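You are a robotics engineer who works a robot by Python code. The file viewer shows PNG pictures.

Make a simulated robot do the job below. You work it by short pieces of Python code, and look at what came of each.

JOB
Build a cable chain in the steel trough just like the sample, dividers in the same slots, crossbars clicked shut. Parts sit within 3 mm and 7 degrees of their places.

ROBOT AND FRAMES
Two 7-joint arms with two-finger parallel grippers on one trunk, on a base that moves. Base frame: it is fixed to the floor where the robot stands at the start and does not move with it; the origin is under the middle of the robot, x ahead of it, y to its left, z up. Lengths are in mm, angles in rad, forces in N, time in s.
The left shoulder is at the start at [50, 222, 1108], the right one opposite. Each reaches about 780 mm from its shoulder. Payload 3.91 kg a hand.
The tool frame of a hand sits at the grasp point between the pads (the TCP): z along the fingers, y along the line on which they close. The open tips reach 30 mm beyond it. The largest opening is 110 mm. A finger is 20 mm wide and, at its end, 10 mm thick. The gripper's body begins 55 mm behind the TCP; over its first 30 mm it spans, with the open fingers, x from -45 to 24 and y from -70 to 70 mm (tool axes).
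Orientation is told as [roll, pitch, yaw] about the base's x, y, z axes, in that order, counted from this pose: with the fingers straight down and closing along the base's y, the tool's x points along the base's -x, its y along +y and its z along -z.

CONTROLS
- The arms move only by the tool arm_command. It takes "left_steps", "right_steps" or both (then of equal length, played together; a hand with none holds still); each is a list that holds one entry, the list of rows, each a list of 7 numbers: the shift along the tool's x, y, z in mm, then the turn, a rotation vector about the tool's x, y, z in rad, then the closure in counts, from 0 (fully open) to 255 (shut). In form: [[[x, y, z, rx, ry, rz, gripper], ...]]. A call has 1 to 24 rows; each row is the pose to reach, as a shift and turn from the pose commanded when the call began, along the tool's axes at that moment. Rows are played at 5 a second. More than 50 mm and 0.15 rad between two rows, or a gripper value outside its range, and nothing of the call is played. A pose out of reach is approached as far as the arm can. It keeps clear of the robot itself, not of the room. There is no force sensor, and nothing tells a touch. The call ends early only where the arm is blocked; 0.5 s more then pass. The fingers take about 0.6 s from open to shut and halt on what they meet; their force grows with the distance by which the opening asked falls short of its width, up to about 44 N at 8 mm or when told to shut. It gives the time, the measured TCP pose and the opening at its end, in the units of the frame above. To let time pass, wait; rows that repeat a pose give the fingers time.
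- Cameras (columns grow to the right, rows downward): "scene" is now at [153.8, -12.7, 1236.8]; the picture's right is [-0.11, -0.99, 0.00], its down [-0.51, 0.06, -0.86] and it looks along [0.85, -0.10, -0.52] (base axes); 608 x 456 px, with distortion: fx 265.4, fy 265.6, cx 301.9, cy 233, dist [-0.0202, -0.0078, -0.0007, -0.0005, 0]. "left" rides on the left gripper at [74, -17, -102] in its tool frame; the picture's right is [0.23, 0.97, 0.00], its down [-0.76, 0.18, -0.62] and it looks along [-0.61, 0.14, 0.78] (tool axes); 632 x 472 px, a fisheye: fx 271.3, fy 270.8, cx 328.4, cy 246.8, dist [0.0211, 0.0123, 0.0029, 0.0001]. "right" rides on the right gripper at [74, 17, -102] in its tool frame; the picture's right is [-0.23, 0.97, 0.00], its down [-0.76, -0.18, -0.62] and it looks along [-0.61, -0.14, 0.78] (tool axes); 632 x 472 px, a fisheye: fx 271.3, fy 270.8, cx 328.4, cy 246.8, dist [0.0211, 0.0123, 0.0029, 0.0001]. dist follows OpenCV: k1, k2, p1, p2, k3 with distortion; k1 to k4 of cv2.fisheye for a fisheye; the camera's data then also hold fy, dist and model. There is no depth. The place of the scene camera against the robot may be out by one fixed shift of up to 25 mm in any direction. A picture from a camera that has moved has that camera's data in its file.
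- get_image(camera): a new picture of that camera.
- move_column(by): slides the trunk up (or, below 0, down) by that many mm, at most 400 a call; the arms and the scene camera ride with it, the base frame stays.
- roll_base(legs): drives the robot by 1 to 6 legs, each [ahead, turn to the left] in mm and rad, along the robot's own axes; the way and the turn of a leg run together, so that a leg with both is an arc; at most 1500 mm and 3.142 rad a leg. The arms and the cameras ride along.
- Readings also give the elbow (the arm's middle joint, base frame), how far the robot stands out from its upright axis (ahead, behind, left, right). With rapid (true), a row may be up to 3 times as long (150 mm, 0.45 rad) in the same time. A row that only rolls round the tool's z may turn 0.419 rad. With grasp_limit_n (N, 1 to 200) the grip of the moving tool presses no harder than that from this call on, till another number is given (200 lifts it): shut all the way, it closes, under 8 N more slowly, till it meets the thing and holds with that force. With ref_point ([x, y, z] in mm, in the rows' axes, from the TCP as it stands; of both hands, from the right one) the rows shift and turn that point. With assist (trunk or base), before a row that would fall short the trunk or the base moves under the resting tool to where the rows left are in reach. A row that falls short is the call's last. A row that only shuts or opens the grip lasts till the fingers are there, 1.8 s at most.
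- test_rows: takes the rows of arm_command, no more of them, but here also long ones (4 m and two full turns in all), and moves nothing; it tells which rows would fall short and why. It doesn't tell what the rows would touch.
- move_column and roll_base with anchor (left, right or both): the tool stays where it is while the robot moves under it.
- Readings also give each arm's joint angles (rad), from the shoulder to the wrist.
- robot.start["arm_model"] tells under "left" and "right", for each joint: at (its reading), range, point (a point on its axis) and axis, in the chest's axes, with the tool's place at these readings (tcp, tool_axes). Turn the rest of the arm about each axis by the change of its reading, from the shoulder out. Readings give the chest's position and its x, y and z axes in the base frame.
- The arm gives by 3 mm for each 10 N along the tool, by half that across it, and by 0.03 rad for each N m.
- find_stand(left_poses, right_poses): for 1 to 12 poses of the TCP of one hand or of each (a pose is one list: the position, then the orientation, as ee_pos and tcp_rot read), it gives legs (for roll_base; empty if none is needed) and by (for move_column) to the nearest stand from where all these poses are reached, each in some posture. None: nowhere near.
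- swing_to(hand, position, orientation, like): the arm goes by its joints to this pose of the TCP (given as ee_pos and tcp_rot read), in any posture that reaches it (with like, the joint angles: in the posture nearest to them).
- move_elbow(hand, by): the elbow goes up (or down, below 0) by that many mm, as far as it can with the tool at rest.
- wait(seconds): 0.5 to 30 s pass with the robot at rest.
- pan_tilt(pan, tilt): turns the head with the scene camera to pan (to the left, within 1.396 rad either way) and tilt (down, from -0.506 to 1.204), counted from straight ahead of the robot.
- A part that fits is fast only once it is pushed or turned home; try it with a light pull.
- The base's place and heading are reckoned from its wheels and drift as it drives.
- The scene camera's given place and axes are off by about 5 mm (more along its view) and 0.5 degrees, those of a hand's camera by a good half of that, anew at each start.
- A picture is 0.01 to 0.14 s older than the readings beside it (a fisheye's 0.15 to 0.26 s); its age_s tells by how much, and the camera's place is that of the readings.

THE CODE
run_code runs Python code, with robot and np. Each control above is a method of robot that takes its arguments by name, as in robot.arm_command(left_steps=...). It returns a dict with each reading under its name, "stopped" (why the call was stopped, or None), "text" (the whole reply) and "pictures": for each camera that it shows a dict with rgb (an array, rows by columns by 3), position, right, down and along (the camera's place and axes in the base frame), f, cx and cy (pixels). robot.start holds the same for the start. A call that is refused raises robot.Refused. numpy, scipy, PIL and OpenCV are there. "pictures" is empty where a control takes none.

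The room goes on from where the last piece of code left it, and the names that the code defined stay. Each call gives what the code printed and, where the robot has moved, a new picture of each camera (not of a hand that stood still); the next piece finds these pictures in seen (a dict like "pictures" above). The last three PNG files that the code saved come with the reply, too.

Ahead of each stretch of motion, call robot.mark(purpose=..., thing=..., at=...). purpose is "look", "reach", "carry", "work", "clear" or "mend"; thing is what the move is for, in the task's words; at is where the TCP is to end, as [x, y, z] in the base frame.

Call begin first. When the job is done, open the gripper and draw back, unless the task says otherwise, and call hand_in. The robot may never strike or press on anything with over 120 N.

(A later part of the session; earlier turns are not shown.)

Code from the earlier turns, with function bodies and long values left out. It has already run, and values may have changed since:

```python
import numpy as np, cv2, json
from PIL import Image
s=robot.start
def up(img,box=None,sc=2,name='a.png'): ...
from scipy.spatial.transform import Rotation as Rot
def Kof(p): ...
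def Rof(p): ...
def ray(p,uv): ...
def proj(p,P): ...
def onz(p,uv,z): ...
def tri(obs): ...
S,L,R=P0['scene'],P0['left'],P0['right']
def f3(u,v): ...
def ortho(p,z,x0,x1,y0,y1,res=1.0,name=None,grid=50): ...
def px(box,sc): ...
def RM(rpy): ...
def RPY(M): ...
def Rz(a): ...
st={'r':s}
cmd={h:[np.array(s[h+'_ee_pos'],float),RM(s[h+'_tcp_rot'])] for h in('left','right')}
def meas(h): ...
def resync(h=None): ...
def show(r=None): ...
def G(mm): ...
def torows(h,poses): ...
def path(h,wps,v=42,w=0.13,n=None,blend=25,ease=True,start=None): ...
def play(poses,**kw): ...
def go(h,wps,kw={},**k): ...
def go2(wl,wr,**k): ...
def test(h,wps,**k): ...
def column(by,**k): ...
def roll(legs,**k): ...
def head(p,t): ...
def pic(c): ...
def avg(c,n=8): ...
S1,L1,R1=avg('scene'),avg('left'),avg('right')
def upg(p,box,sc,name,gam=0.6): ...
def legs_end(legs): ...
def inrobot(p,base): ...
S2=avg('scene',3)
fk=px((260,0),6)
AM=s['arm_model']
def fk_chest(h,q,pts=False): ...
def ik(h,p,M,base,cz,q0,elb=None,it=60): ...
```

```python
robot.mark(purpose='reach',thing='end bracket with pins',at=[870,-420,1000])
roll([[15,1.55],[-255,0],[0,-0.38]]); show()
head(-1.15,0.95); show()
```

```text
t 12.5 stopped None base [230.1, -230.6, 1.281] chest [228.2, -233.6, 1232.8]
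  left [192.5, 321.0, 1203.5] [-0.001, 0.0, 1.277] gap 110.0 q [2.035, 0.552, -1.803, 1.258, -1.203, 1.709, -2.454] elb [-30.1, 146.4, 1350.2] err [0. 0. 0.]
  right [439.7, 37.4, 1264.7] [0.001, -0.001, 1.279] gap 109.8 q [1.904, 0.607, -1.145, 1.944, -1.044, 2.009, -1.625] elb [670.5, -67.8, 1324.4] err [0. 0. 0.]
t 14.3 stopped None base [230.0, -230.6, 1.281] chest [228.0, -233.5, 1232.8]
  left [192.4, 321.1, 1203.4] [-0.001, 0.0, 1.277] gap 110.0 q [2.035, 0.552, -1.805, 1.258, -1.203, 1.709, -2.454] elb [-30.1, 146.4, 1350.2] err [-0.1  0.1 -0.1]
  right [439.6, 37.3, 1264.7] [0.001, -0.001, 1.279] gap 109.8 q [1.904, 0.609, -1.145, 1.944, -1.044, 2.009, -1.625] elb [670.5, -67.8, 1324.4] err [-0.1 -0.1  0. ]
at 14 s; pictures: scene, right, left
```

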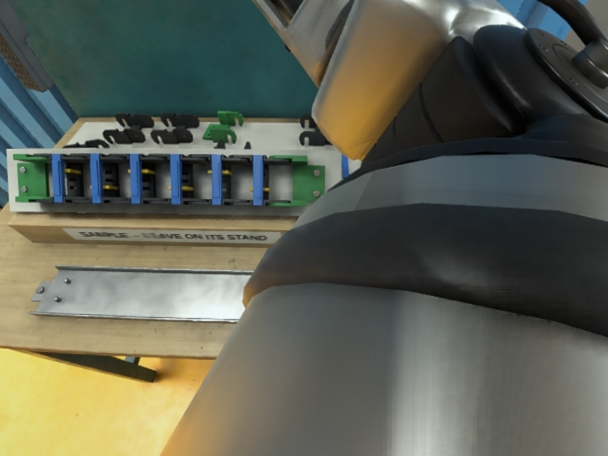

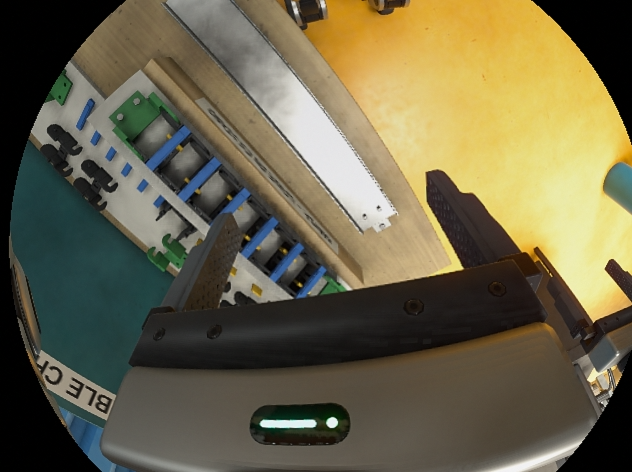

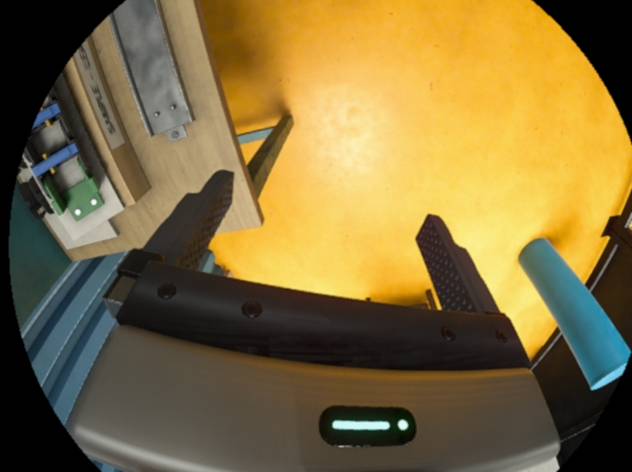

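```python
S3,L3,R3=avg('scene',3),avg('left',4),avg('right',4)
def mark_pts(p,pts,box,sc,name=None,gam=0.8,col=(255,0,0)):
    im=upg(p,box,sc,None,gam)
    for uv in proj(p,np.array(pts,float)):
        c=((uv-box[:2]+.5)*sc-.5); cv2.drawMarker(im,(int(round(c[0])),int(round(c[1]))),col,cv2.MARKER_CROSS,12,1)
    if name: Image.fromarray(im).save(name)
    return im
pts=[[460,276,866],[495,277,866],[473,322,865],[849,-378.7,878],[885,-375,878]]
a=mark_pts(L3,pts,(120,70,220,160),6); b=mark_pts(R3,pts,(330,170,430,260),6); c=mark_pts(S3,pts,(10,245,110,335),6); d=mark_pts(R3,pts,(20,50,120,140),6)
Image.fromarray(np.vstack([np.hstack([a,b]),np.hstack([c,d])])).save('a.png')
wps=[([720,-60,1200],[0,0,0.1],0),([860,-330,1110],[0,0,-1.2],0),([869,-401,1010],[0,0,-1.47],0)]
print(len(path('right',wps,v=46,w=0.14,blend=60)),test('right',wps,v=46,w=0.14,blend=60))
```

```text
22 right hand would fall short: row 9, 10, 11, 12, 13, 14, 15, 16, 17, 18, 19, 20, 21, 22 (row 9: joint 1, 6 at its end (1 is at the shoulder); short by 10.0 mm and 0.035 rad; another posture of the arm reaches the last pose; with assist the robot looks for a place from which the rows are in reach)
at 14 s; pictures: scene, a.png
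```

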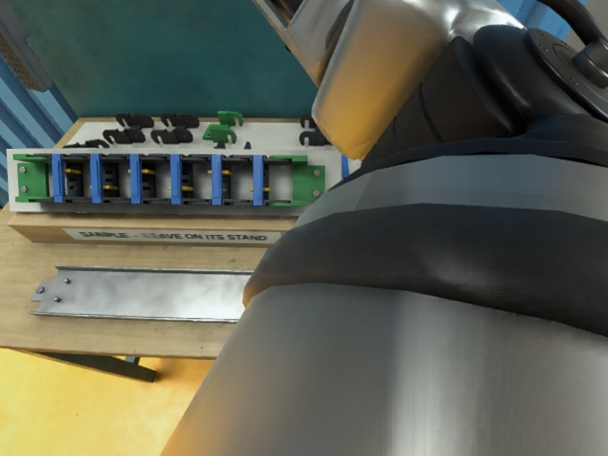

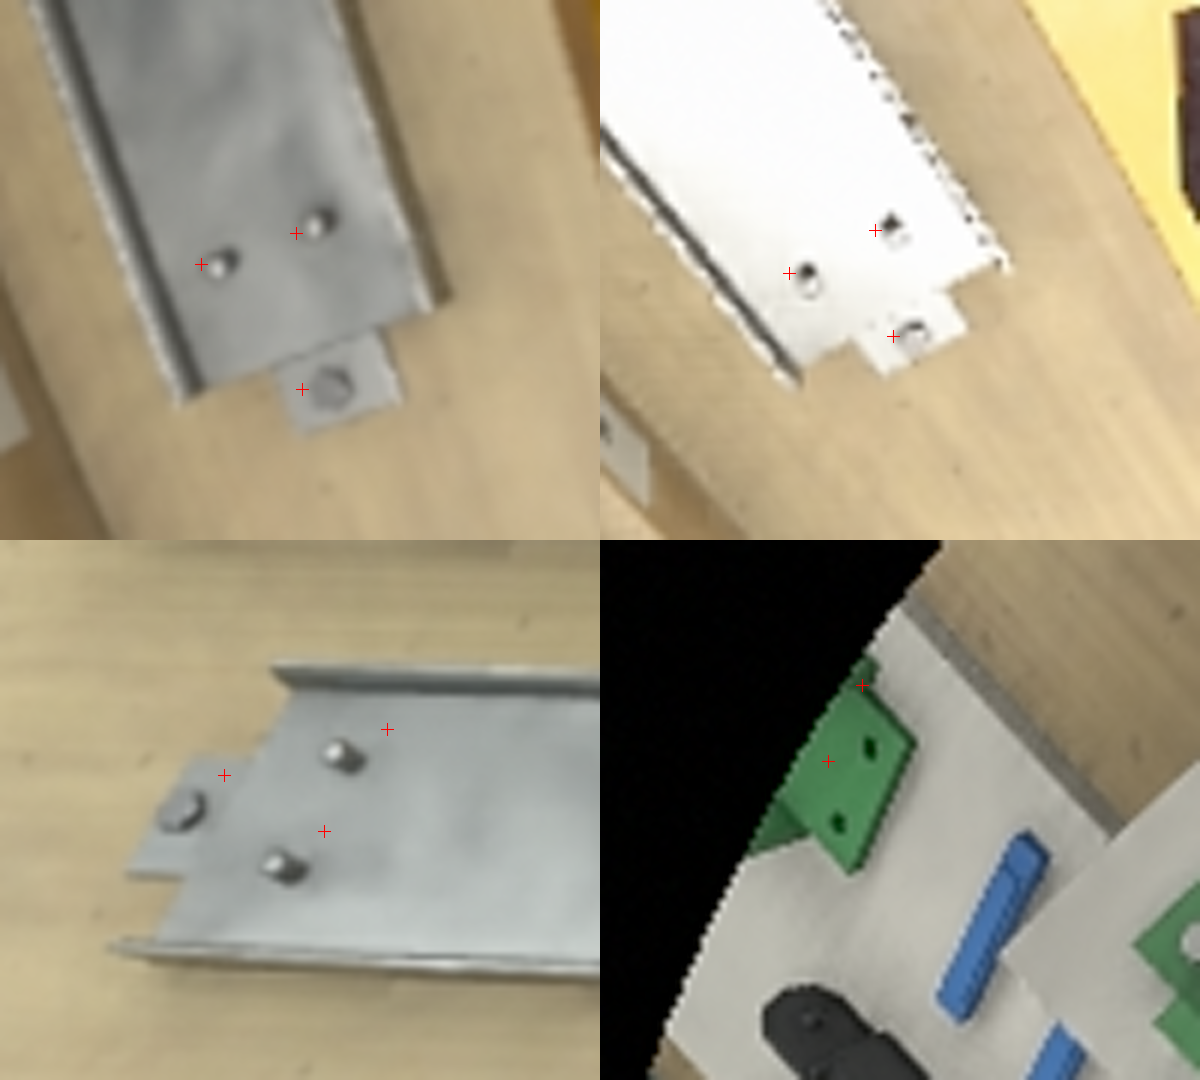

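```python
fA=px((120,70),6); fB=px((330,170),6); fD=px((20,50),6)
s1=tri([(L3,fA(314,226)),(R3,fB(896-600,236))]); s2=tri([(L3,fA(217,267)),(R3,fB(809-600,284))]); bl=tri([(L3,fA(331,388)),(R3,fB(914-600,336))])
print(s1,s2,bl)
print('holes',onz(R3,[fD(870-600,747-540),fD(839-600,823-540)],878))
for z1,z2 in [(1200,1110),(1130,1080),(1090,1070)]:
  for x1 in (680,760):
    wps=[([x1,-20,z1],[0,0,0.1],0),([860,-300,z2],[0,0,-1.2],0),([875,-375,1010],[0,0,-1.44],0)]
    print(z1,x1,len(path('right',wps,v=46,w=0.14,blend=60)),test('right',wps,v=46,w=0.14,blend=60))
```

```text
(array([452.01, 276.24, 872.02]), [1.4, 1.1]) (array([488.48, 280.24, 870.64]), [1.2, 0.9]) (array([464.96, 324.95, 864.26]), [1.0, 0.8])
holes [[ 863.62 -361.07  878.  ]
 [ 899.79 -356.45  878.  ]]
1200 680 22 right hand would fall short: row 11, 12, 13, 14, 15, 16, 17, 18, 19, 20, 21, 22 (row 11: joint 1, 6 at its end (1 is at the shoulder); short by 20.0 mm and 0.07 rad; another posture of the arm reaches the last pose; with assist the robot looks for a place from which the rows are in reach)
1200 760 22 right hand would fall short: row 11, 12, 13, 14, 15, 16, 17, 18, 19, 20, 21, 22 (row 11: joint 1, 6 at its end (1 is at the shoulder); short by 23.0 mm and 0.087 rad; another posture of the arm reaches the last pose; with assist the robot looks for a place from which the rows are in reach)
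1130 680 21 every row is in reach
1130 760 21 every row is in reach
1090 680 21 every row is in reach
1090 760 21 every row is in reach
at 14 s; pictures: scene
```

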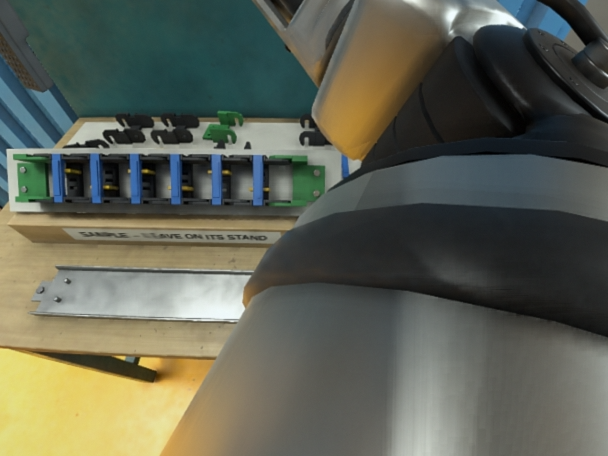

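```python
robot.mark(purpose='reach',thing='end bracket with pins',at=[880,-382,985])
wps=[([740,-20,1135],[0,0,0.1],0),([865,-300,1085],[0,0,-1.2],0),([880,-382,985],[0,0,-1.44],0)]
print(test('right',wps,v=46,w=0.14,blend=60))
go('right',wps,v=46,w=0.14,blend=60); show()
RB1=avg('right',10); upg(RB1,(130,30,530,330),3.5,'a.png',0.8)
```

```text
every row is in reach
t 19.3 stopped None base [230.0, -230.6, 1.281] chest [228.0, -233.5, 1232.8]
  left [192.3, 321.1, 1203.4] [-0.001, 0.0, 1.277] gap 110.0 q [2.033, 0.552, -1.799, 1.258, -1.206, 1.71, -2.452] elb [-35.9, 149.5, 1347.9] err [-0.2  0.1 -0.1]
  right [879.1, -384.1, 987.1] [0.001, -0.004, -1.439] gap 109.8 q [1.641, 2.34, -1.751, 1.546, -1.621, 1.442, -1.211] elb [617.1, -499.6, 1215.5] err [-0.9 -2.1  2.1]
at 19 s; pictures: scene, right, a.png
```

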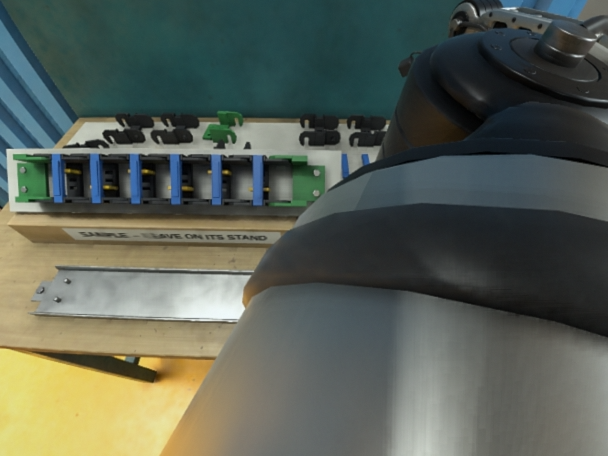

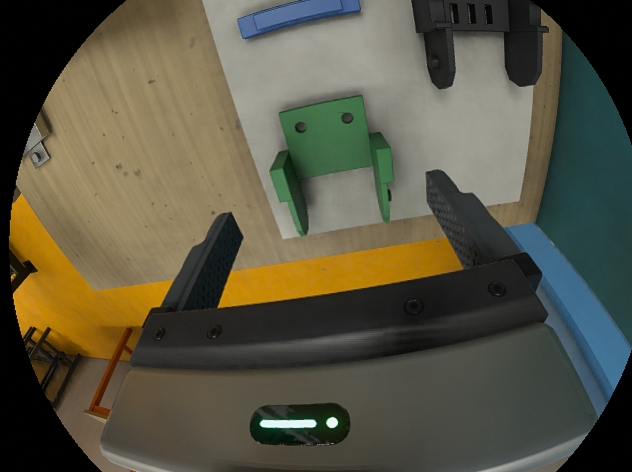

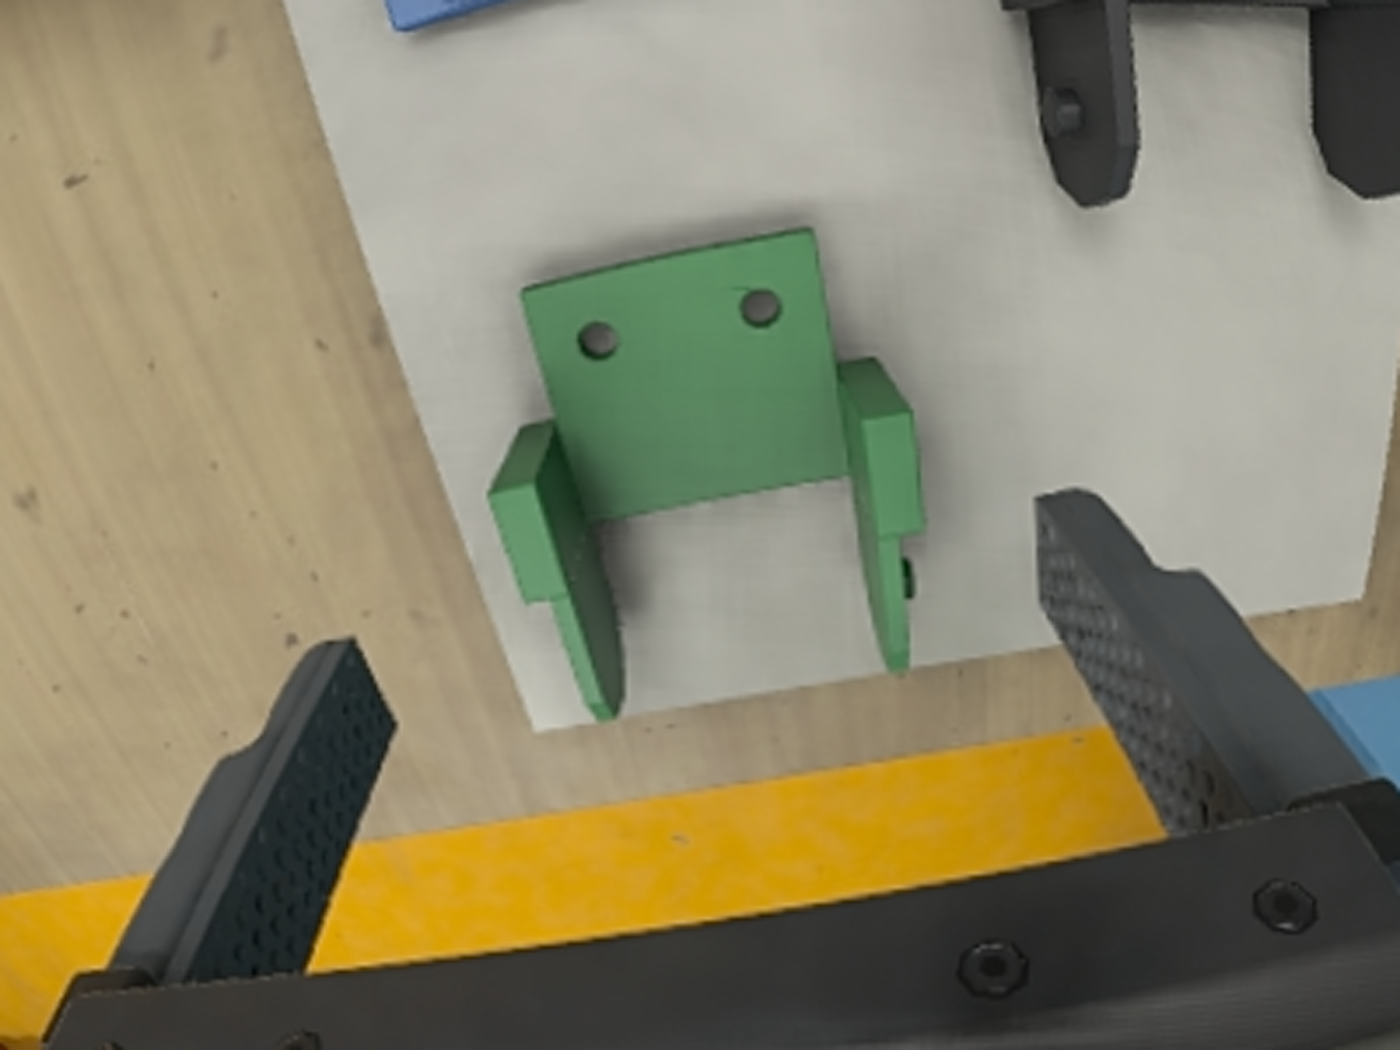

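```python
src=r'''
from scipy.spatial import ConvexHull
from scipy.ndimage import map_coordinates, gaussian_filter
def box(x0,x1,y0,y1,z0,z1): return np.array([[x,y,z] for x in(x0,x1) for y in(y0,y1) for z in(z0,z1)],float)
def prismY(xz,y0,y1): return np.array([[x,y,z] for y in(y0,y1) for x,z in xz],float)
def prismX(yz,x0,x1): return np.array([[x,y,z] for x in(x0,x1) for y,z in yz],float)
def prismZ(xy,z0,z1): return np.array([[x,y,z] for z in(z0,z1) for x,y in xy],float)
def circ(cx,cy,r,n=12,a0=0,a1=None):
    a=np.linspace(a0,a0+2*np.pi,n,endpoint=False) if a1 is None else np.linspace(a0,a1,n)
    return [(cx+r*np.cos(t),cy+r*np.sin(t)) for t in a]
def hullinfo(V):
    H=ConvexHull(V); E=H.equations; ed=set()
    for i,sx in enumerate(H.simplices):
        for k,j in enumerate(H.neighbors[i]):
            if j>i and E[i,:3]@E[j,:3]<0.9999:
                e=tuple(sorted(np.delete(sx,k))); ed.add(e)
    _,ix=np.unique(np.round(E,4),axis=0,return_index=True)
    return E[ix],sorted(ed)
def cast(o,D,planes):
    best=np.full(len(D),1e9); N=np.zeros((len(D),3)); ID=np.full(len(D),-1)
    for k,E in enumerate(planes):
        den=D@E[:,:3].T; num=-(E[:,:3]@o+E[:,3])
        with np.errstate(all='ignore'): t=num/den
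        te=np.where(den<-1e-12,t,-1e9); tx=np.where(den>1e-12,t,1e9)
        j=te.argmax(1); t0=te[np.arange(len(D)),j]; hit=(t0<tx.min(1))&(t0>0)&(t0<best)
        best[hit]=t0[hit]; N[hit]=E[j[hit],:3]; ID[hit]=k
    return best,N,ID
def T(p,M): return (np.array(p,float),np.array(M,float))
def tmul(A,B): return (A[0]+A[1]@B[0],A[1]@B[1])
def tinv(A): return (-A[1].T@A[0],A[1].T)
def tvec(v): return (np.array(v[:3],float),Rot.from_rotvec(np.array(v[3:6],float)).as_matrix())
def tapp(A,V): return np.asarray(V,float)@A[1].T+A[0]
def tstr(A): return '%s rpy(deg) %s'%(np.round(A[0],2),np.round(np.degrees(Rot.from_matrix(A[1]).as_euler('xyz')),2))
def camT(p): return (np.array(p['position'],float),Rot.from_matrix(Rof(p)).as_matrix())
def withT(p,A):
    q=dict(p); q['position']=A[0]; q['right'],q['down'],q['along']=A[1].T; return q
def place(A,model,use=True):
    """model: list of (verts,kind); kind 's' solid, 'o' occluder only, 'c' closed curve"""
    return [(tapp(A,V),k if use or k=='c' else 'o') for V,k in model if use or k!='c']
def vis_samples(p,items,step=2.0,mask=None):
    o=p['position']; planes=[]; Sm=[]
    for k,(V,kind) in enumerate(items):
        if kind=='c': ed=[(i,(i+1)%len(V)) for i in range(len(V))]
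        else:
            E,ed=hullinfo(V); planes.append(E)
        if kind=='o': continue
        uv=proj(p,V)
        for i,j in ed:
            Lp=min(np.linalg.norm(uv[i]-uv[j]),600)
            n=int(Lp/step+.5)
            if n==0 and Lp>0.7: n=1
            for t in (np.arange(n)+.5)/max(n,1): Sm.append((k,i,j,t,kind=='c'))
    off=np.cumsum([0]+[len(V) for V,_ in items]); AV=np.vstack([V for V,_ in items])
    Sm=np.array(Sm,float); K=Sm[:,0].astype(int); I=off[K]+Sm[:,1].astype(int); J=off[K]+Sm[:,2].astype(int); t=Sm[:,3:4]; isc=Sm[:,4]>0
    X=AV[I]*(1-t)+AV[J]*t; uv=proj(p,X); Hh,W=p['rgb'].shape[:2]
    ok=(uv[:,0]>3)&(uv[:,0]<W-4)&(uv[:,1]>3)&(uv[:,1]<Hh-4)
    if p['model']=='fisheye': ok&=np.hypot(uv[:,0]-p['cx'],uv[:,1]-p['cy'])<305
    if mask is not None: ok&=mask[np.clip(uv[:,1].round().astype(int),0,Hh-1),np.clip(uv[:,0].round().astype(int),0,W-1)]
    K,I,J,t,isc,X,uv=[a[ok] for a in(K,I,J,t,isc,X,uv)]
    if len(K)==0: return dict(K=K,I=I,J=J,t=t,uv=uv,n=uv,X=X)
    e=AV[J]-AV[I]; e/=np.linalg.norm(e,axis=1)[:,None]
    tg=proj(p,X+0.1*e)-uv; tg/=np.linalg.norm(tg,axis=1)[:,None]+1e-12; n=np.c_[-tg[:,1],tg[:,0]]
    d=np.linalg.norm(X-o,axis=1)
    t0,_,_=cast(o,(X-o)/d[:,None],planes); ok=t0>d-0.25
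    ta,Na,Ia=cast(o,ray(p,uv+0.25*n),planes); tb,Nb,Ib=cast(o,ray(p,uv-0.25*n),planes)
    real=((Na*Nb).sum(1)<0.8)|(np.abs(ta-tb)>4)
    ok&=real|isc
    return dict(K=K[ok],I=I[ok],J=J[ok],t=t[ok],uv=uv[ok],n=n[ok],X=X[ok])
def prep(p,gam=0.7):
    if '_g' not in p:
        im=p.get('f32',p['rgb'].astype(float)); p['_g']=(np.clip(im/255,0,1)**gam*255).astype(np.float32)
    return p['_g']
def find_edges(p,sm,r=3.0,thr=2.0):
    g=prep(p); uv,n=sm['uv'],sm['n']; tg=np.c_[n[:,1],-n[:,0]]
    ss=np.arange(-r-1,r+1.01,0.25); prof=0
    for a in(-1,0,1):
        P=uv[:,None,:]+n[:,None,:]*ss[None,:,None]+a*0.8*tg[:,None,:]
        prof=prof+np.stack([map_coordinates(g[...,c],[P[...,1],P[...,0]],order=1,mode='nearest') for c in range(3)],-1)/3
    prof=gaussian_filter(prof,(0,1.6,0),mode='nearest')
    gr=np.linalg.norm(prof[:,2:]-prof[:,:-2],axis=-1)/0.5/np.sqrt(3); sc=ss[1:-1]
    pk=np.zeros_like(gr,bool); pk[:,1:-1]=(gr[:,1:-1]>=gr[:,2:])&(gr[:,1:-1]>gr[:,:-2]); pk&=(np.abs(sc)<=r)
    score=np.where(pk,np.sqrt(gr)*np.exp(-0.5*(sc/(0.7*r))**2),0); j=np.clip(score.argmax(1),1,len(sc)-2); ar=np.arange(len(j))
    a,b,c=gr[ar,j-1],gr[ar,j],gr[ar,j+1]; dd=sc[j]+0.25*np.clip(0.5*(a-c)/(a-2*b+c-1e-9),-1,1)
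    w=np.where((score.max(1)>0)&(b>thr),np.minimum(1,b/(5*thr)),0)
    return dd,w
def efit(build,x0,sig,radii=(5,3,2,1.5),step=2.0,masks=None,verbose=True,xp=None,thr=2.0):
    """build(x)-> list of (picture, items). sig: prior sigma (0 = fixed)"""
    x=np.array(x0,float); xp=x.copy() if xp is None else np.array(xp,float); sig=np.array(sig,float); fr=sig>0
    for r in radii:
        views=build(x); D=[]
        for vi,(p,items) in enumerate(views):
            sm=vis_samples(p,items,step,p.get('mask'))
            if len(sm['K'])==0: D.append(None); continue
            dd,w=find_edges(p,sm,r,thr); k=w>0
            D.append((sm['I'][k],sm['J'][k],sm['t'][k],sm['n'][k],(sm['uv']*sm['n']).sum(1)[k]+dd[k],np.sqrt(w[k])))
        def raw(z):
            xx=x.copy(); xx[fr]=xp[fr]+z*sig[fr]; out=[]
            for (p,items),d in zip(build(xx),D):
                if d is None: continue
                AV=np.vstack([V for V,_ in items]); I,J,t,n,c,w=d
                out.append((proj(p,AV[I]*(1-t)+AV[J]*t)*n).sum(1)-c)
            return np.concatenate(out)
        W=np.concatenate([d[5] for d in D if d is not None]); z=(x-xp)[fr]/sig[fr]
        e=raw(z); Jm=np.array([(raw(z+1e-3*np.eye(len(z))[i])-e)/1e-3 for i in range(len(z))]).T
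        dz=np.zeros(len(z)); cs=max(0.35,r/4)
        for it in range(12):
            ee=e+Jm@dz; ww=W**2/(1+(ee/cs)**2)/0.8**2
            Hs=Jm.T@(Jm*ww[:,None])+np.eye(len(z)); dz=-np.linalg.solve(Hs,Jm.T@(ww*e)+z)
        z=z+dz; ee=raw(z); x[fr]=xp[fr]+z*sig[fr]
    sd=np.zeros(len(x)); sd[fr]=np.sqrt(np.diag(np.linalg.inv(Hs)))*sig[fr]
    if verbose: print('n',len(ee),'med|e| %.2f'%np.median(np.abs(ee)),'inl %.2f'%np.mean(np.abs(ee)<0.6))
    return x,sd
def overlay(p,items,box=None,sc=None,name=None,gam=0.7,step=1.5,pad=15):
    sm=vis_samples(p,items,step,p.get('mask')); uv=sm['uv']; Hh,W=p['rgb'].shape[:2]
    if box is None: box=(max(0,int(uv[:,0].min())-pad),max(0,int(uv[:,1].min())-pad),min(W,int(uv[:,0].max())+pad),min(Hh,int(uv[:,1].max())+pad))
    if sc is None: sc=min(1300/(box[2]-box[0]),1000/(box[3]-box[1]),9)
    im=upg(p,box,sc,None,gam)
    for q in (uv-box[:2]+.5)*sc-.5: cv2.circle(im,(int(round(q[0]*16)),int(round(q[1]*16))),16,(255,0,0),-1,cv2.LINE_AA,4)
    if name: Image.fromarray(im).save(name)
    return im
'''
exec(src); open('lib_fit.py','w').write(src)
TCP=meas('right'); MOUNT={'right':tmul(tinv(TCP),camT(RB1))}; print(MOUNT)
tips=tapp(TCP,[[x,y,z] for x in(-10,10) for y in(-54.9,54.9) for z in (30,0,-30)])
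mark_pts(RB1,tips,(130,130,560,330),3.5,'a.png',0.6)
fq=px((130,30),3.5)
for z,pts in [(877,[(525,291),(812,229),(848,476),(592,521),(598,340),(761,308)]),(908,[(490,494),(538,484),(565,596),(528,602),(862,418),(910,410),(924,531),(880,535),(604,720),(898,672)]),(872,[(537,733),(1364,598),(873,359),(524,426)])]:
    print(z,onz(RB1,[fq(*a) for a in pts],z))
print(tri([(RB1,fq(598,340)),(R3,fD(270,207))]),tri([(RB1,fq(761,308)),(R3,fD(239,283))]))
```

```text
{'right': (array([  74.26,   18.88, -104.28]), array([[-0.23, -0.76, -0.61],
       [ 0.97, -0.18, -0.14],
       [-0.  , -0.62,  0.78]]))}
877 [[ 847.26 -342.34  877.  ]
 [ 910.87 -335.01  877.  ]
 [ 916.67 -394.69  877.  ]
 [ 853.82 -400.8   877.  ]
 [ 861.77 -355.9   877.  ]
 [ 898.58 -352.19  877.  ]]
908 [[ 838.42 -378.44  908.  ]
 [ 848.89 -377.57  908.  ]
 [ 850.05 -404.53  908.  ]
 [ 841.56 -405.06  908.  ]
 [ 915.65 -369.59  908.  ]
 [ 925.45 -368.38  908.  ]
 [ 928.75 -395.8   908.  ]
 [ 919.14 -396.14  908.  ]
 [ 853.46 -438.99  908.  ]
 [ 923.73 -431.84  908.  ]]
872 [[ 826.4  -467.44  872.  ]
 [1080.08 -439.29  872.  ]
 [ 924.07 -367.13  872.  ]
 [ 840.48 -375.83  872.  ]]
(array([ 861.45, -357.12,  880.51]), [2.6, 0.9]) (array([ 897.82, -353.17,  880.22]), [2.2, 0.7])
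at 19 s; pictures: a.png
```

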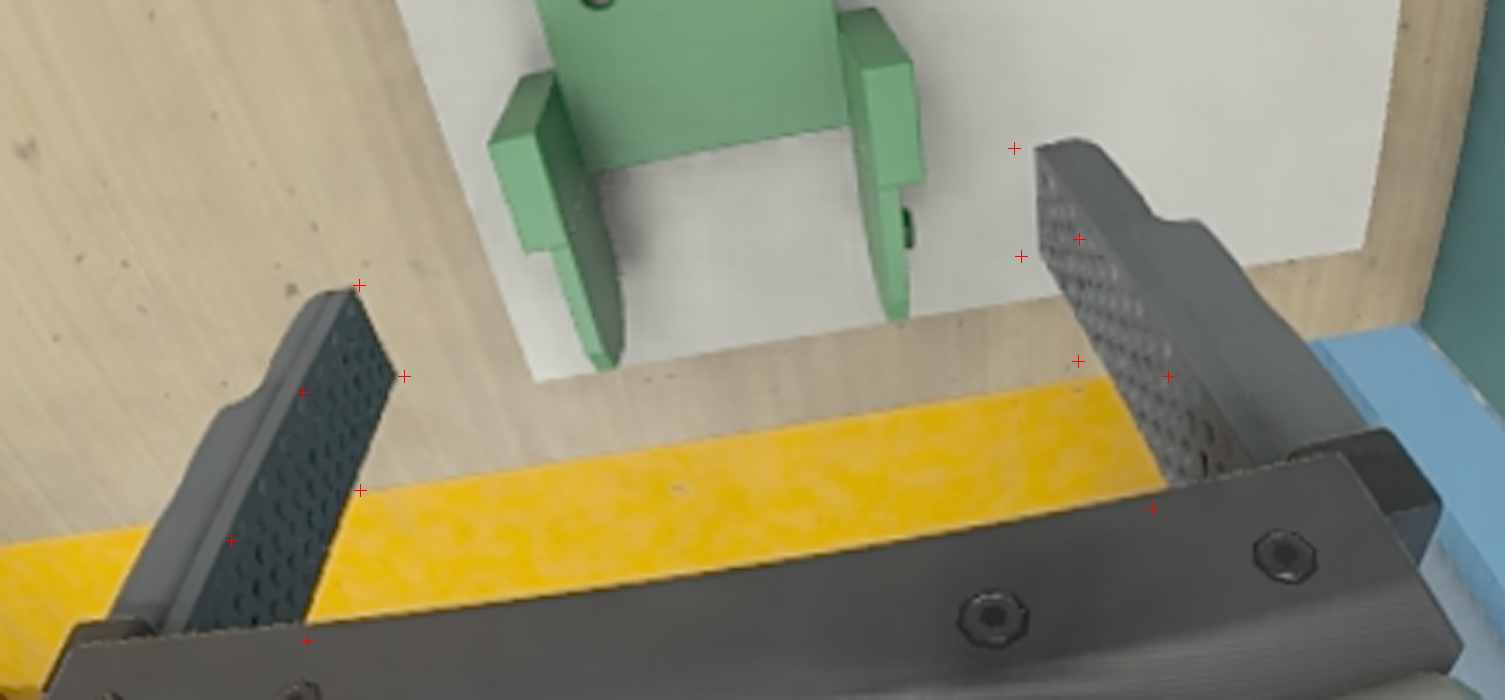

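```python
for a,b,c in [(L,R,S),(L1,R1,S1),(L3,R3,S3)]:
    print(tstr(tmul(tinv(camT(a)),camT(b))))
print(L3['position'],pic('left')['position'])
r=robot.get_image(camera='right'); print(r['text'], r['pictures']['right']['position'], seen['right']['position'])
print('cmd-based mount',tstr(tmul(tinv(tuple(cmd['right'])),camT(RB1))))
print('meas-based mount',tstr(MOUNT['right']))
Mn={'right':(np.array([74.,17,-102]),Rot.from_matrix(np.array([[-.2277,.9737,0],[-.762,-.1782,-.6225],[-.6062,-.1417,.7826]]).T).as_matrix())}
print(tstr(Mn['right']))
for h,p,rr in [('right',R,s),('left',L,s)]:
    print(h,tstr(tmul(tinv((np.array(rr[h+'_ee_pos']),RM(rr[h+'_tcp_rot']))),camT(p))))
    ch=(np.array(rr['chest position']),np.array(rr['chest axes']).T); print('  fk',tstr(tmul(tinv(tmul(ch,fk_chest(h,rr[h+'_joint angles']))),camT(p))))
rr=st['r'];ch=(np.array(rr['chest position']),np.array(rr['chest axes']).T); print('  fk',tstr(tmul(tinv(tmul(ch,fk_chest('right',rr['right_joint angles']))),camT(RB1))))
```

```text
[-230.36 -164.13 -211.39] rpy(deg) [ -3.01 -16.01  21.24]
[-231.66 -163.01 -211.56] rpy(deg) [ -2.94 -16.02  21.09]
[-231.1  -162.48 -210.49] rpy(deg) [ -3.01 -16.05  21.09]
[ 187.2  244.9 1303.8] [ 187.1  244.9 1303.8]
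taken [ 887.9 -307.6 1091.1] [ 887.9 -307.6 1091.1]
cmd-based mount [  72.73   17.54 -106.1 ] rpy(deg) [-38.66   0.15 103.08]
meas-based mount [  74.26   18.88 -104.28] rpy(deg) [-38.45   0.04 103.14]
[  74.   17. -102.] rpy(deg) [-38.5    0.   103.16]
right [  71.68   18.38 -103.76] rpy(deg) [-38.54  -0.15 103.22]
  fk [  72.3    17.66 -102.68] rpy(deg) [-38.51   0.03 103.26]
left [  73.02  -17.93 -101.52] rpy(deg) [-38.48  -0.15  76.84]
  fk [  73.24  -16.9  -100.96] rpy(deg) [-38.5   -0.16  76.88]
  fk [  74.47   19.41 -104.23] rpy(deg) [-38.39   0.11 103.04]
at 19 s; pictures: none, as the robot has not moved
```

```python
def side(V,sg): V=V.copy(); V[:,1]*=sg; return V
def m_bracket(d):
    m=[(box(d['p0'],d['p1'],-d['wi'],d['wi'],0,d['tp']),'s')]
    for sg in(1,-1):
        m.append((side(box(d['b0'],d['b1'],d['wi'],d['wo'],0,d['H']),sg),'s'))
        zc=d['zc']; pr=[(d['b1']-1,zc-d['Rr'])]+circ(d['xp'],zc,d['Rr'],7,-np.pi/2,np.pi/2)+[(d['b1']-1,zc+d['Rr'])]
        m.append((side(prismY(pr,d['wi'],d['wm']),sg),'s'))
        m.append((side(prismY(circ(d['xp'],zc,d['rp'],12),d['wm']-1,d['wp']),sg),'s'))
        m.append((np.array([[x,y,d['tp']+.02] for x,y in circ(0,sg*d['hy'],d['hr'],12)]),'c'))
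    return m
DB=dict(p0=-14,p1=44,wi=32,tp=5,b0=14,b1=42,wo=43,H=36,zc=18,Rr=16,xp=66,wm=37,rp=5,wp=42,hy=18,hr=4.3)
def PZ(x,y,z,yaw): return (np.array([x,y,z],float),Rz(yaw))
def pose6(v): return (np.array(v[:3],float),Rot.from_euler('xyz',v[3:6]).as_matrix())
keys=list(DB)
def build(x):
    d=dict(zip(keys,x[6:])); return [(RB1,place(pose6(x[:6]),m_bracket(d)))]
x0=[880,-354.5,874,0,0,-1.465]+[DB[k] for k in keys]
x,sd=efit(build,x0,[5,5,4,0,0,.05]+[0]*len(keys),radii=(6,4,3))
x,sd=efit(build,x,[5,5,4,0.005,0.005,.05]+[0 if k=='hy' else 2 for k in keys],radii=(4,3,2,2,1.5))
print(x[:6],sd[:6]); print({k:(round(a,1),round(b,1)) for k,a,b in zip(keys,x[6:].tolist(),sd[6:].tolist())})
overlay(*build(x)[0],name='a.png'); xb=x.copy()
```

```text
n 493 med|e| 0.64 inl 0.47
n 540 med|e| 0.17 inl 0.87
[ 880.28 -353.02  880.41   -0.      0.     -1.46] [0.09 0.35 1.51 0.   0.   0.  ]
{'p0': (-16.0, 0.2), 'p1': (43.5, 0.4), 'wi': (32.1, 0.2), 'tp': (1.6, 0.8), 'b0': (16.7, 0.3), 'b1': (42.7, 0.5), 'wo': (41.9, 0.3), 'H': (38.6, 0.9), 'zc': (17.3, 0.9), 'Rr': (21.0, 0.4), 'xp': (64.4, 0.6), 'wm': (36.6, 0.3), 'rp': (4.7, 0.4), 'wp': (41.0, 0.4), 'hy': (18.0, 0.0), 'hr': (4.6, 0.1)}
at 19 s; pictures: a.png
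```

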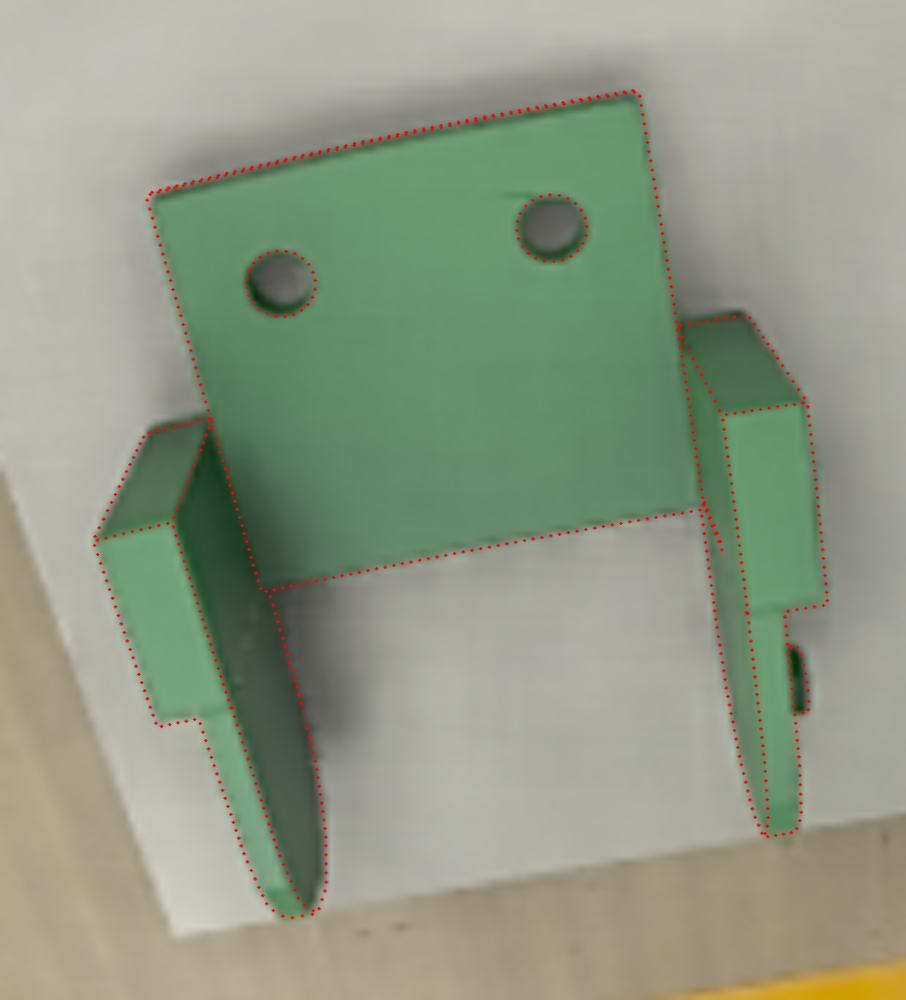

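```python
def m_trough(d):
    m=[(box(d['x0'],d['x1'],-d['w']-d['t'],d['w']+d['t'],-d['tf'],0),'s')]
    for sg in(1,-1):
        w,t,h,h2,fl=d['w'],d['t'],d['h'],d['h2'],d['fl']
        m.append((side(prismX([(w,-1),(w+t,-1),(w+t,h),(w+fl,h),(w,h2)],d['x0'],d['x1']),sg),'s'))
        cy=[(x,y,z) for z,r in((-.5,d['sr']),(d['sh']-2,d['sr']),(d['sh'],d['sr']-1.5)) for x,y in circ(0,sg*d['hy'],r,10)]
        m.append((np.array(cy),'s'))
    m.append((box(d['x0']-d['tl'],d['x0']+1,-d['tw'],d['tw'],-d['tf'],0),'s'))
    m.append((box(d['x1']-1,d['x1']+d['tl'],-d['tw'],d['tw'],-d['tf'],0),'s'))
    return m
DT=dict(x0=-34,x1=590,w=43,t=3,h=14,h2=11,fl=2,tf=3,sr=4,sh=10,hy=18,tl=24,tw=20)
def handmask(h):
    m=np.ones((472,632),np.uint8)
    if h=='right':
        cv2.fillPoly(m,[np.array([(0,472),(90,400),(125,350),(143,305),(200,300),(350,283),(480,258),(530,248),(548,285),(552,320),(632,420),(632,472)])],0)
    else:
        cv2.fillPoly(m,[np.array([(0,472),(60,400),(100,320),(103,285),(125,245),(170,257),(300,283),(450,305),(512,308),(535,355),(570,420),(570,472)])],0)
    return m>0
MASK={h:handmask(h) for h in('left','right')}
def m_fingers(gap):
    out=[]
    for sg in(1,-1):
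        g=gap/2+0.5
        out.append((side(np.vstack([box(-11,11,g,g+9,27,30),box(-11,11,g,g+13,0,1)]),sg),'o'))
        out.append((side(np.vstack([box(-12,12,g,g+17,2,3),box(-14,14,g,g+19,-56,-55)]),sg),'o'))
    return out
NOM={'right':Mn['right'],'left':(np.array([74.,-17,-102]),Rot.from_matrix(np.array([[.2277,.9737,0],[-.762,.1782,-.6225],[-.6062,.1417,.7826]]).T).as_matrix())}
def tag(p,h,gap):
    p['hand']=h;p['gap']=gap;p['mask']=MASK[h]; return p
def fing(p): 
    return place(tmul(camT(p),tinv(NOM[p['hand']])),m_fingers(p['gap'])) if 'hand' in p else []
for p in(L,L1,L3): tag(p,'left',110)
for p in(R,R1,R3,RB1): tag(p,'right',110)
kT=list(DT); vws=[L,R,R1,S2,S,L3,R3]
ini=[]
for p in vws:
    x0=[477.5,276,863,0,0,-1.5] if p not in() and all(p is not q for q in(L3,R3)) else [470.3,278,863,0,0,-1.463]
    x,sd=efit(lambda x:[(p,place(pose6(x),m_trough(DT))+fing(p))],x0,[6,6,4,.003,.003,.02],radii=(6,4,3,2),step=3); ini+=list(x); print(x*[1,1,1,57.3,57.3,57.3])
def build(x):
    d=dict(zip(kT,x[42:])); m=m_trough(d)
    return [(p,place(pose6(x[6*i:6*i+6]),m)+fing(p)) for i,p in enumerate(vws)]
x,sd=efit(build,ini+[DT[k] for k in kT],[4,4,4,.005,.005,.01]*7+[2,3,1,.7,2,1,.3,.5,.5,2,.5,2,1],radii=(3,2,1.5),step=3)
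print(x[:42].reshape(-1,6)*[1,1,1,57.3,57.3,57.3]); print({k:(round(a,1),round(b,1)) for k,a,b in zip(kT,x[42:].tolist(),sd[42:].tolist())})
V=build(x); overlay(*V[0],box=(300,35,470,165),name='a.png',gam=1); overlay(*V[5],box=(100,40,230,160),name='b.png',gam=1); overlay(*V[4],box=(55,290,200,380),name='c.png',gam=1)
xt=x.copy()
```

```text
n 629 med|e| 0.36 inl 0.93
[476.03 278.42 857.54  -0.01   0.03 -85.57]
n 655 med|e| 0.42 inl 0.69
[477.07 272.96 862.     0.16   0.31 -85.42]
n 906 med|e| 0.40 inl 0.67
[480.36 289.18 840.19   0.08   0.35 -85.8 ]
n 787 med|e| 0.49 inl 0.65
[473.82 279.85 847.99  -0.04   0.04 -85.55]
n 687 med|e| 0.50 inl 0.59
[470.22 271.71 861.92   0.26   0.28 -85.53]
n 290 med|e| 0.35 inl 0.72
[466.55 276.71 858.68   0.02   0.01 -84.28]
n 785 med|e| 0.42 inl 0.69
[472.82 287.75 849.68  -0.1    0.53 -83.77]
n 4689 med|e| 0.17 inl 0.86
[[476.29 276.87 858.36   0.09  -0.03 -85.58]
 [476.81 272.28 864.12   0.37   0.81 -85.07]
 [480.33 289.33 839.48   0.12   0.73 -85.8 ]
 [475.03 280.72 845.98  -0.15  -0.12 -85.59]
 [466.6  267.85 866.81   0.4    0.71 -85.03]
 [468.75 275.99 857.4    0.12   0.04 -84.3 ]
 [474.03 287.87 849.22  -0.45   0.52 -83.94]]
{'x0': (-35.7, 0.3), 'x1': (592.1, 1.5), 'w': (43.5, 0.2), 't': (2.1, 0.1), 'h': (12.4, 0.3), 'h2': (6.9, 0.5), 'fl': (2.1, 0.1), 'tf': (1.9, 0.3), 'sr': (3.6, 0.1), 'sh': (8.4, 0.5), 'hy': (18.2, 0.2), 'tl': (23.2, 0.3), 'tw': (19.9, 0.2)}
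at 19 s; pictures: a.png, b.png, c.png
```

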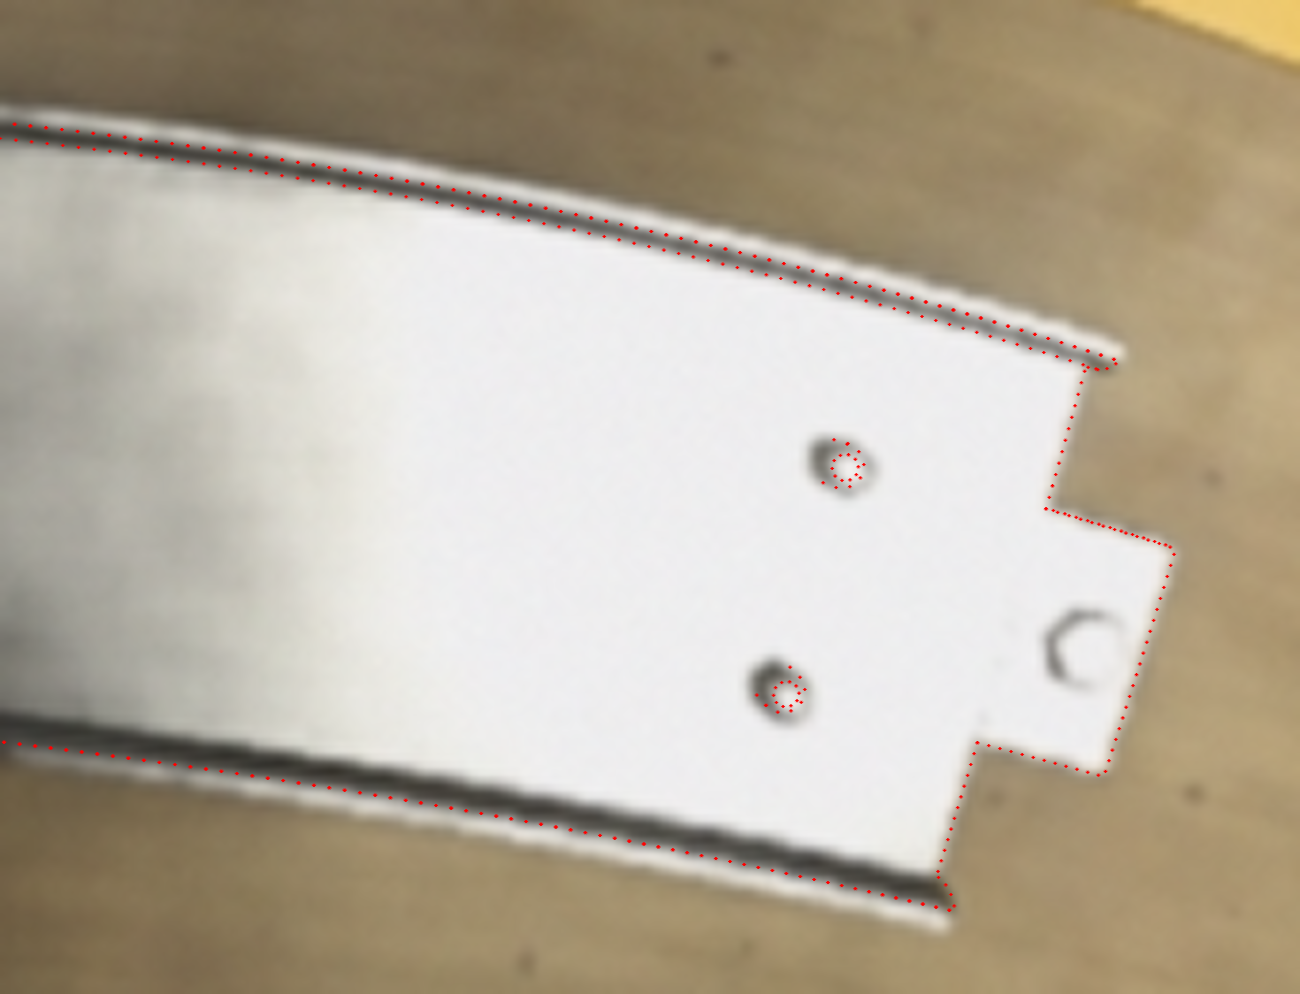

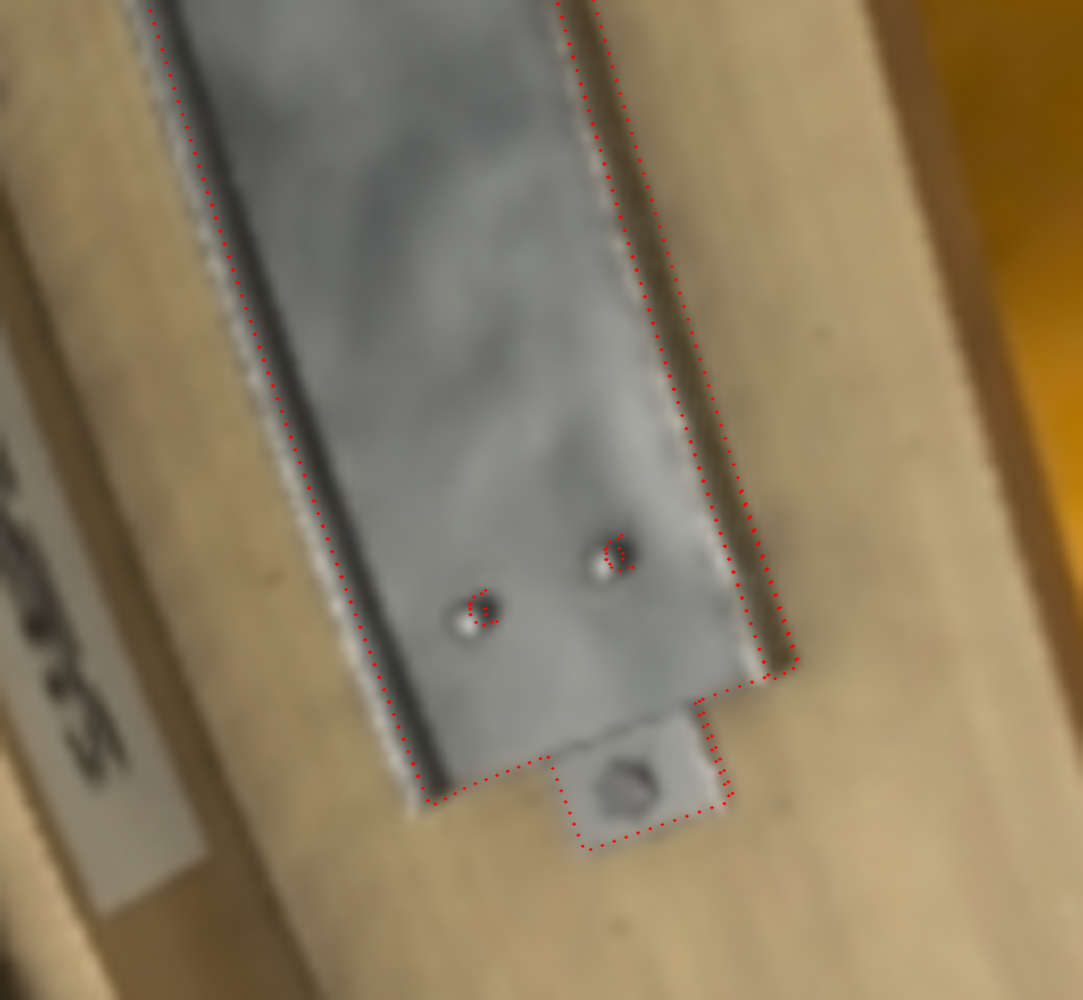

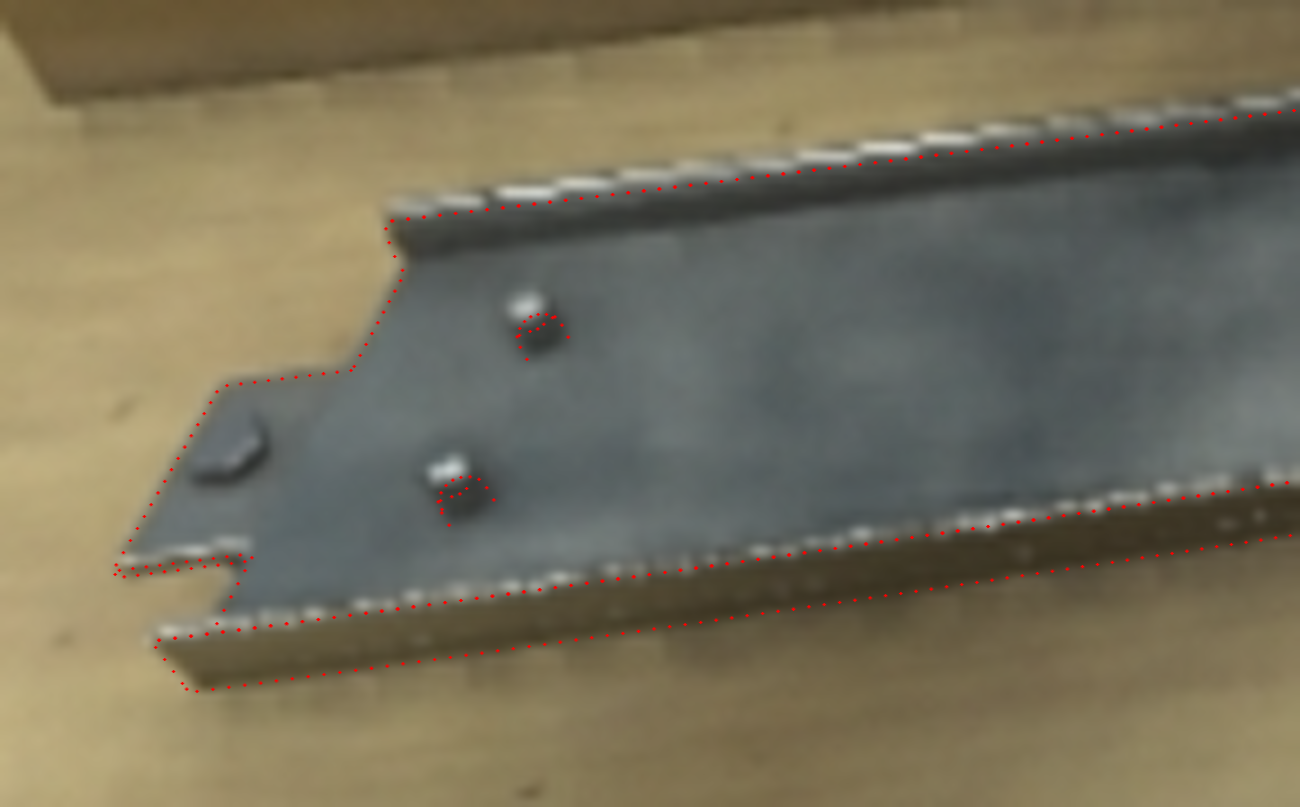

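```python
def m_pads(g,a1,a2,zt=30):
    out=[]
    for sg in(1,-1):
        V=np.array([[a1,g,zt],[-a1,g,zt],[-a2,g,-30],[a2,g,-30]]); out.append((side(V,sg),'c'))
    return out
def calib(p,h,name):
    def build(x):
        TC=tmul(camT(p),tinv(tmul(NOM[h],tvec(x[:6]))))
        return [(p,place(TC,m_pads(*x[6:9]))+[(box(0,1,0,1,0,1),'o')])]
    x,sd=efit(build,[0,0,0,0,0,0,55.5,10,13],[2,2,2,.005,.005,.005,.7,.4,2],radii=(7,5,4,3,2,2),step=1.5,thr=1.0)
    print(h,x,sd); overlay(*build(x)[0],name=name,gam=0.5); return x
xr=calib(RB1,'right','a.png'); xr2=calib(R3,'right',None); xr3=calib(R1,'right',None)
xl=calib(L1,'left','b.png'); xl2=calib(L3,'left',None)
```

```text
n 266 med|e| 0.10 inl 0.89
right [ 0.28  0.63  0.05 -0.    0.   -0.   56.27  9.83  9.76] [0.39 0.37 0.56 0.   0.   0.   0.24 0.12 0.12]
n 266 med|e| 0.13 inl 0.94
right [ 0.84  0.41  1.24 -0.    0.   -0.   55.82  9.87  9.63] [0.36 0.36 0.54 0.   0.   0.   0.24 0.12 0.12]
n 263 med|e| 0.15 inl 0.89
right [ 0.37  0.67  0.35 -0.    0.   -0.   56.1   9.7   9.73] [0.39 0.38 0.56 0.   0.   0.   0.24 0.13 0.13]
n 258 med|e| 0.18 inl 0.83
left [-1.95 -0.47 -0.6  -0.    0.   -0.   56.49  9.81  9.89] [0.4  0.38 0.58 0.   0.   0.   0.25 0.13 0.13]
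n 267 med|e| 0.15 inl 0.92
left [-1.68  0.07 -1.18 -0.   -0.   -0.   56.75  9.74  9.84] [0.37 0.37 0.48 0.   0.   0.   0.22 0.12 0.12]
at 19 s; pictures: a.png, b.png
```

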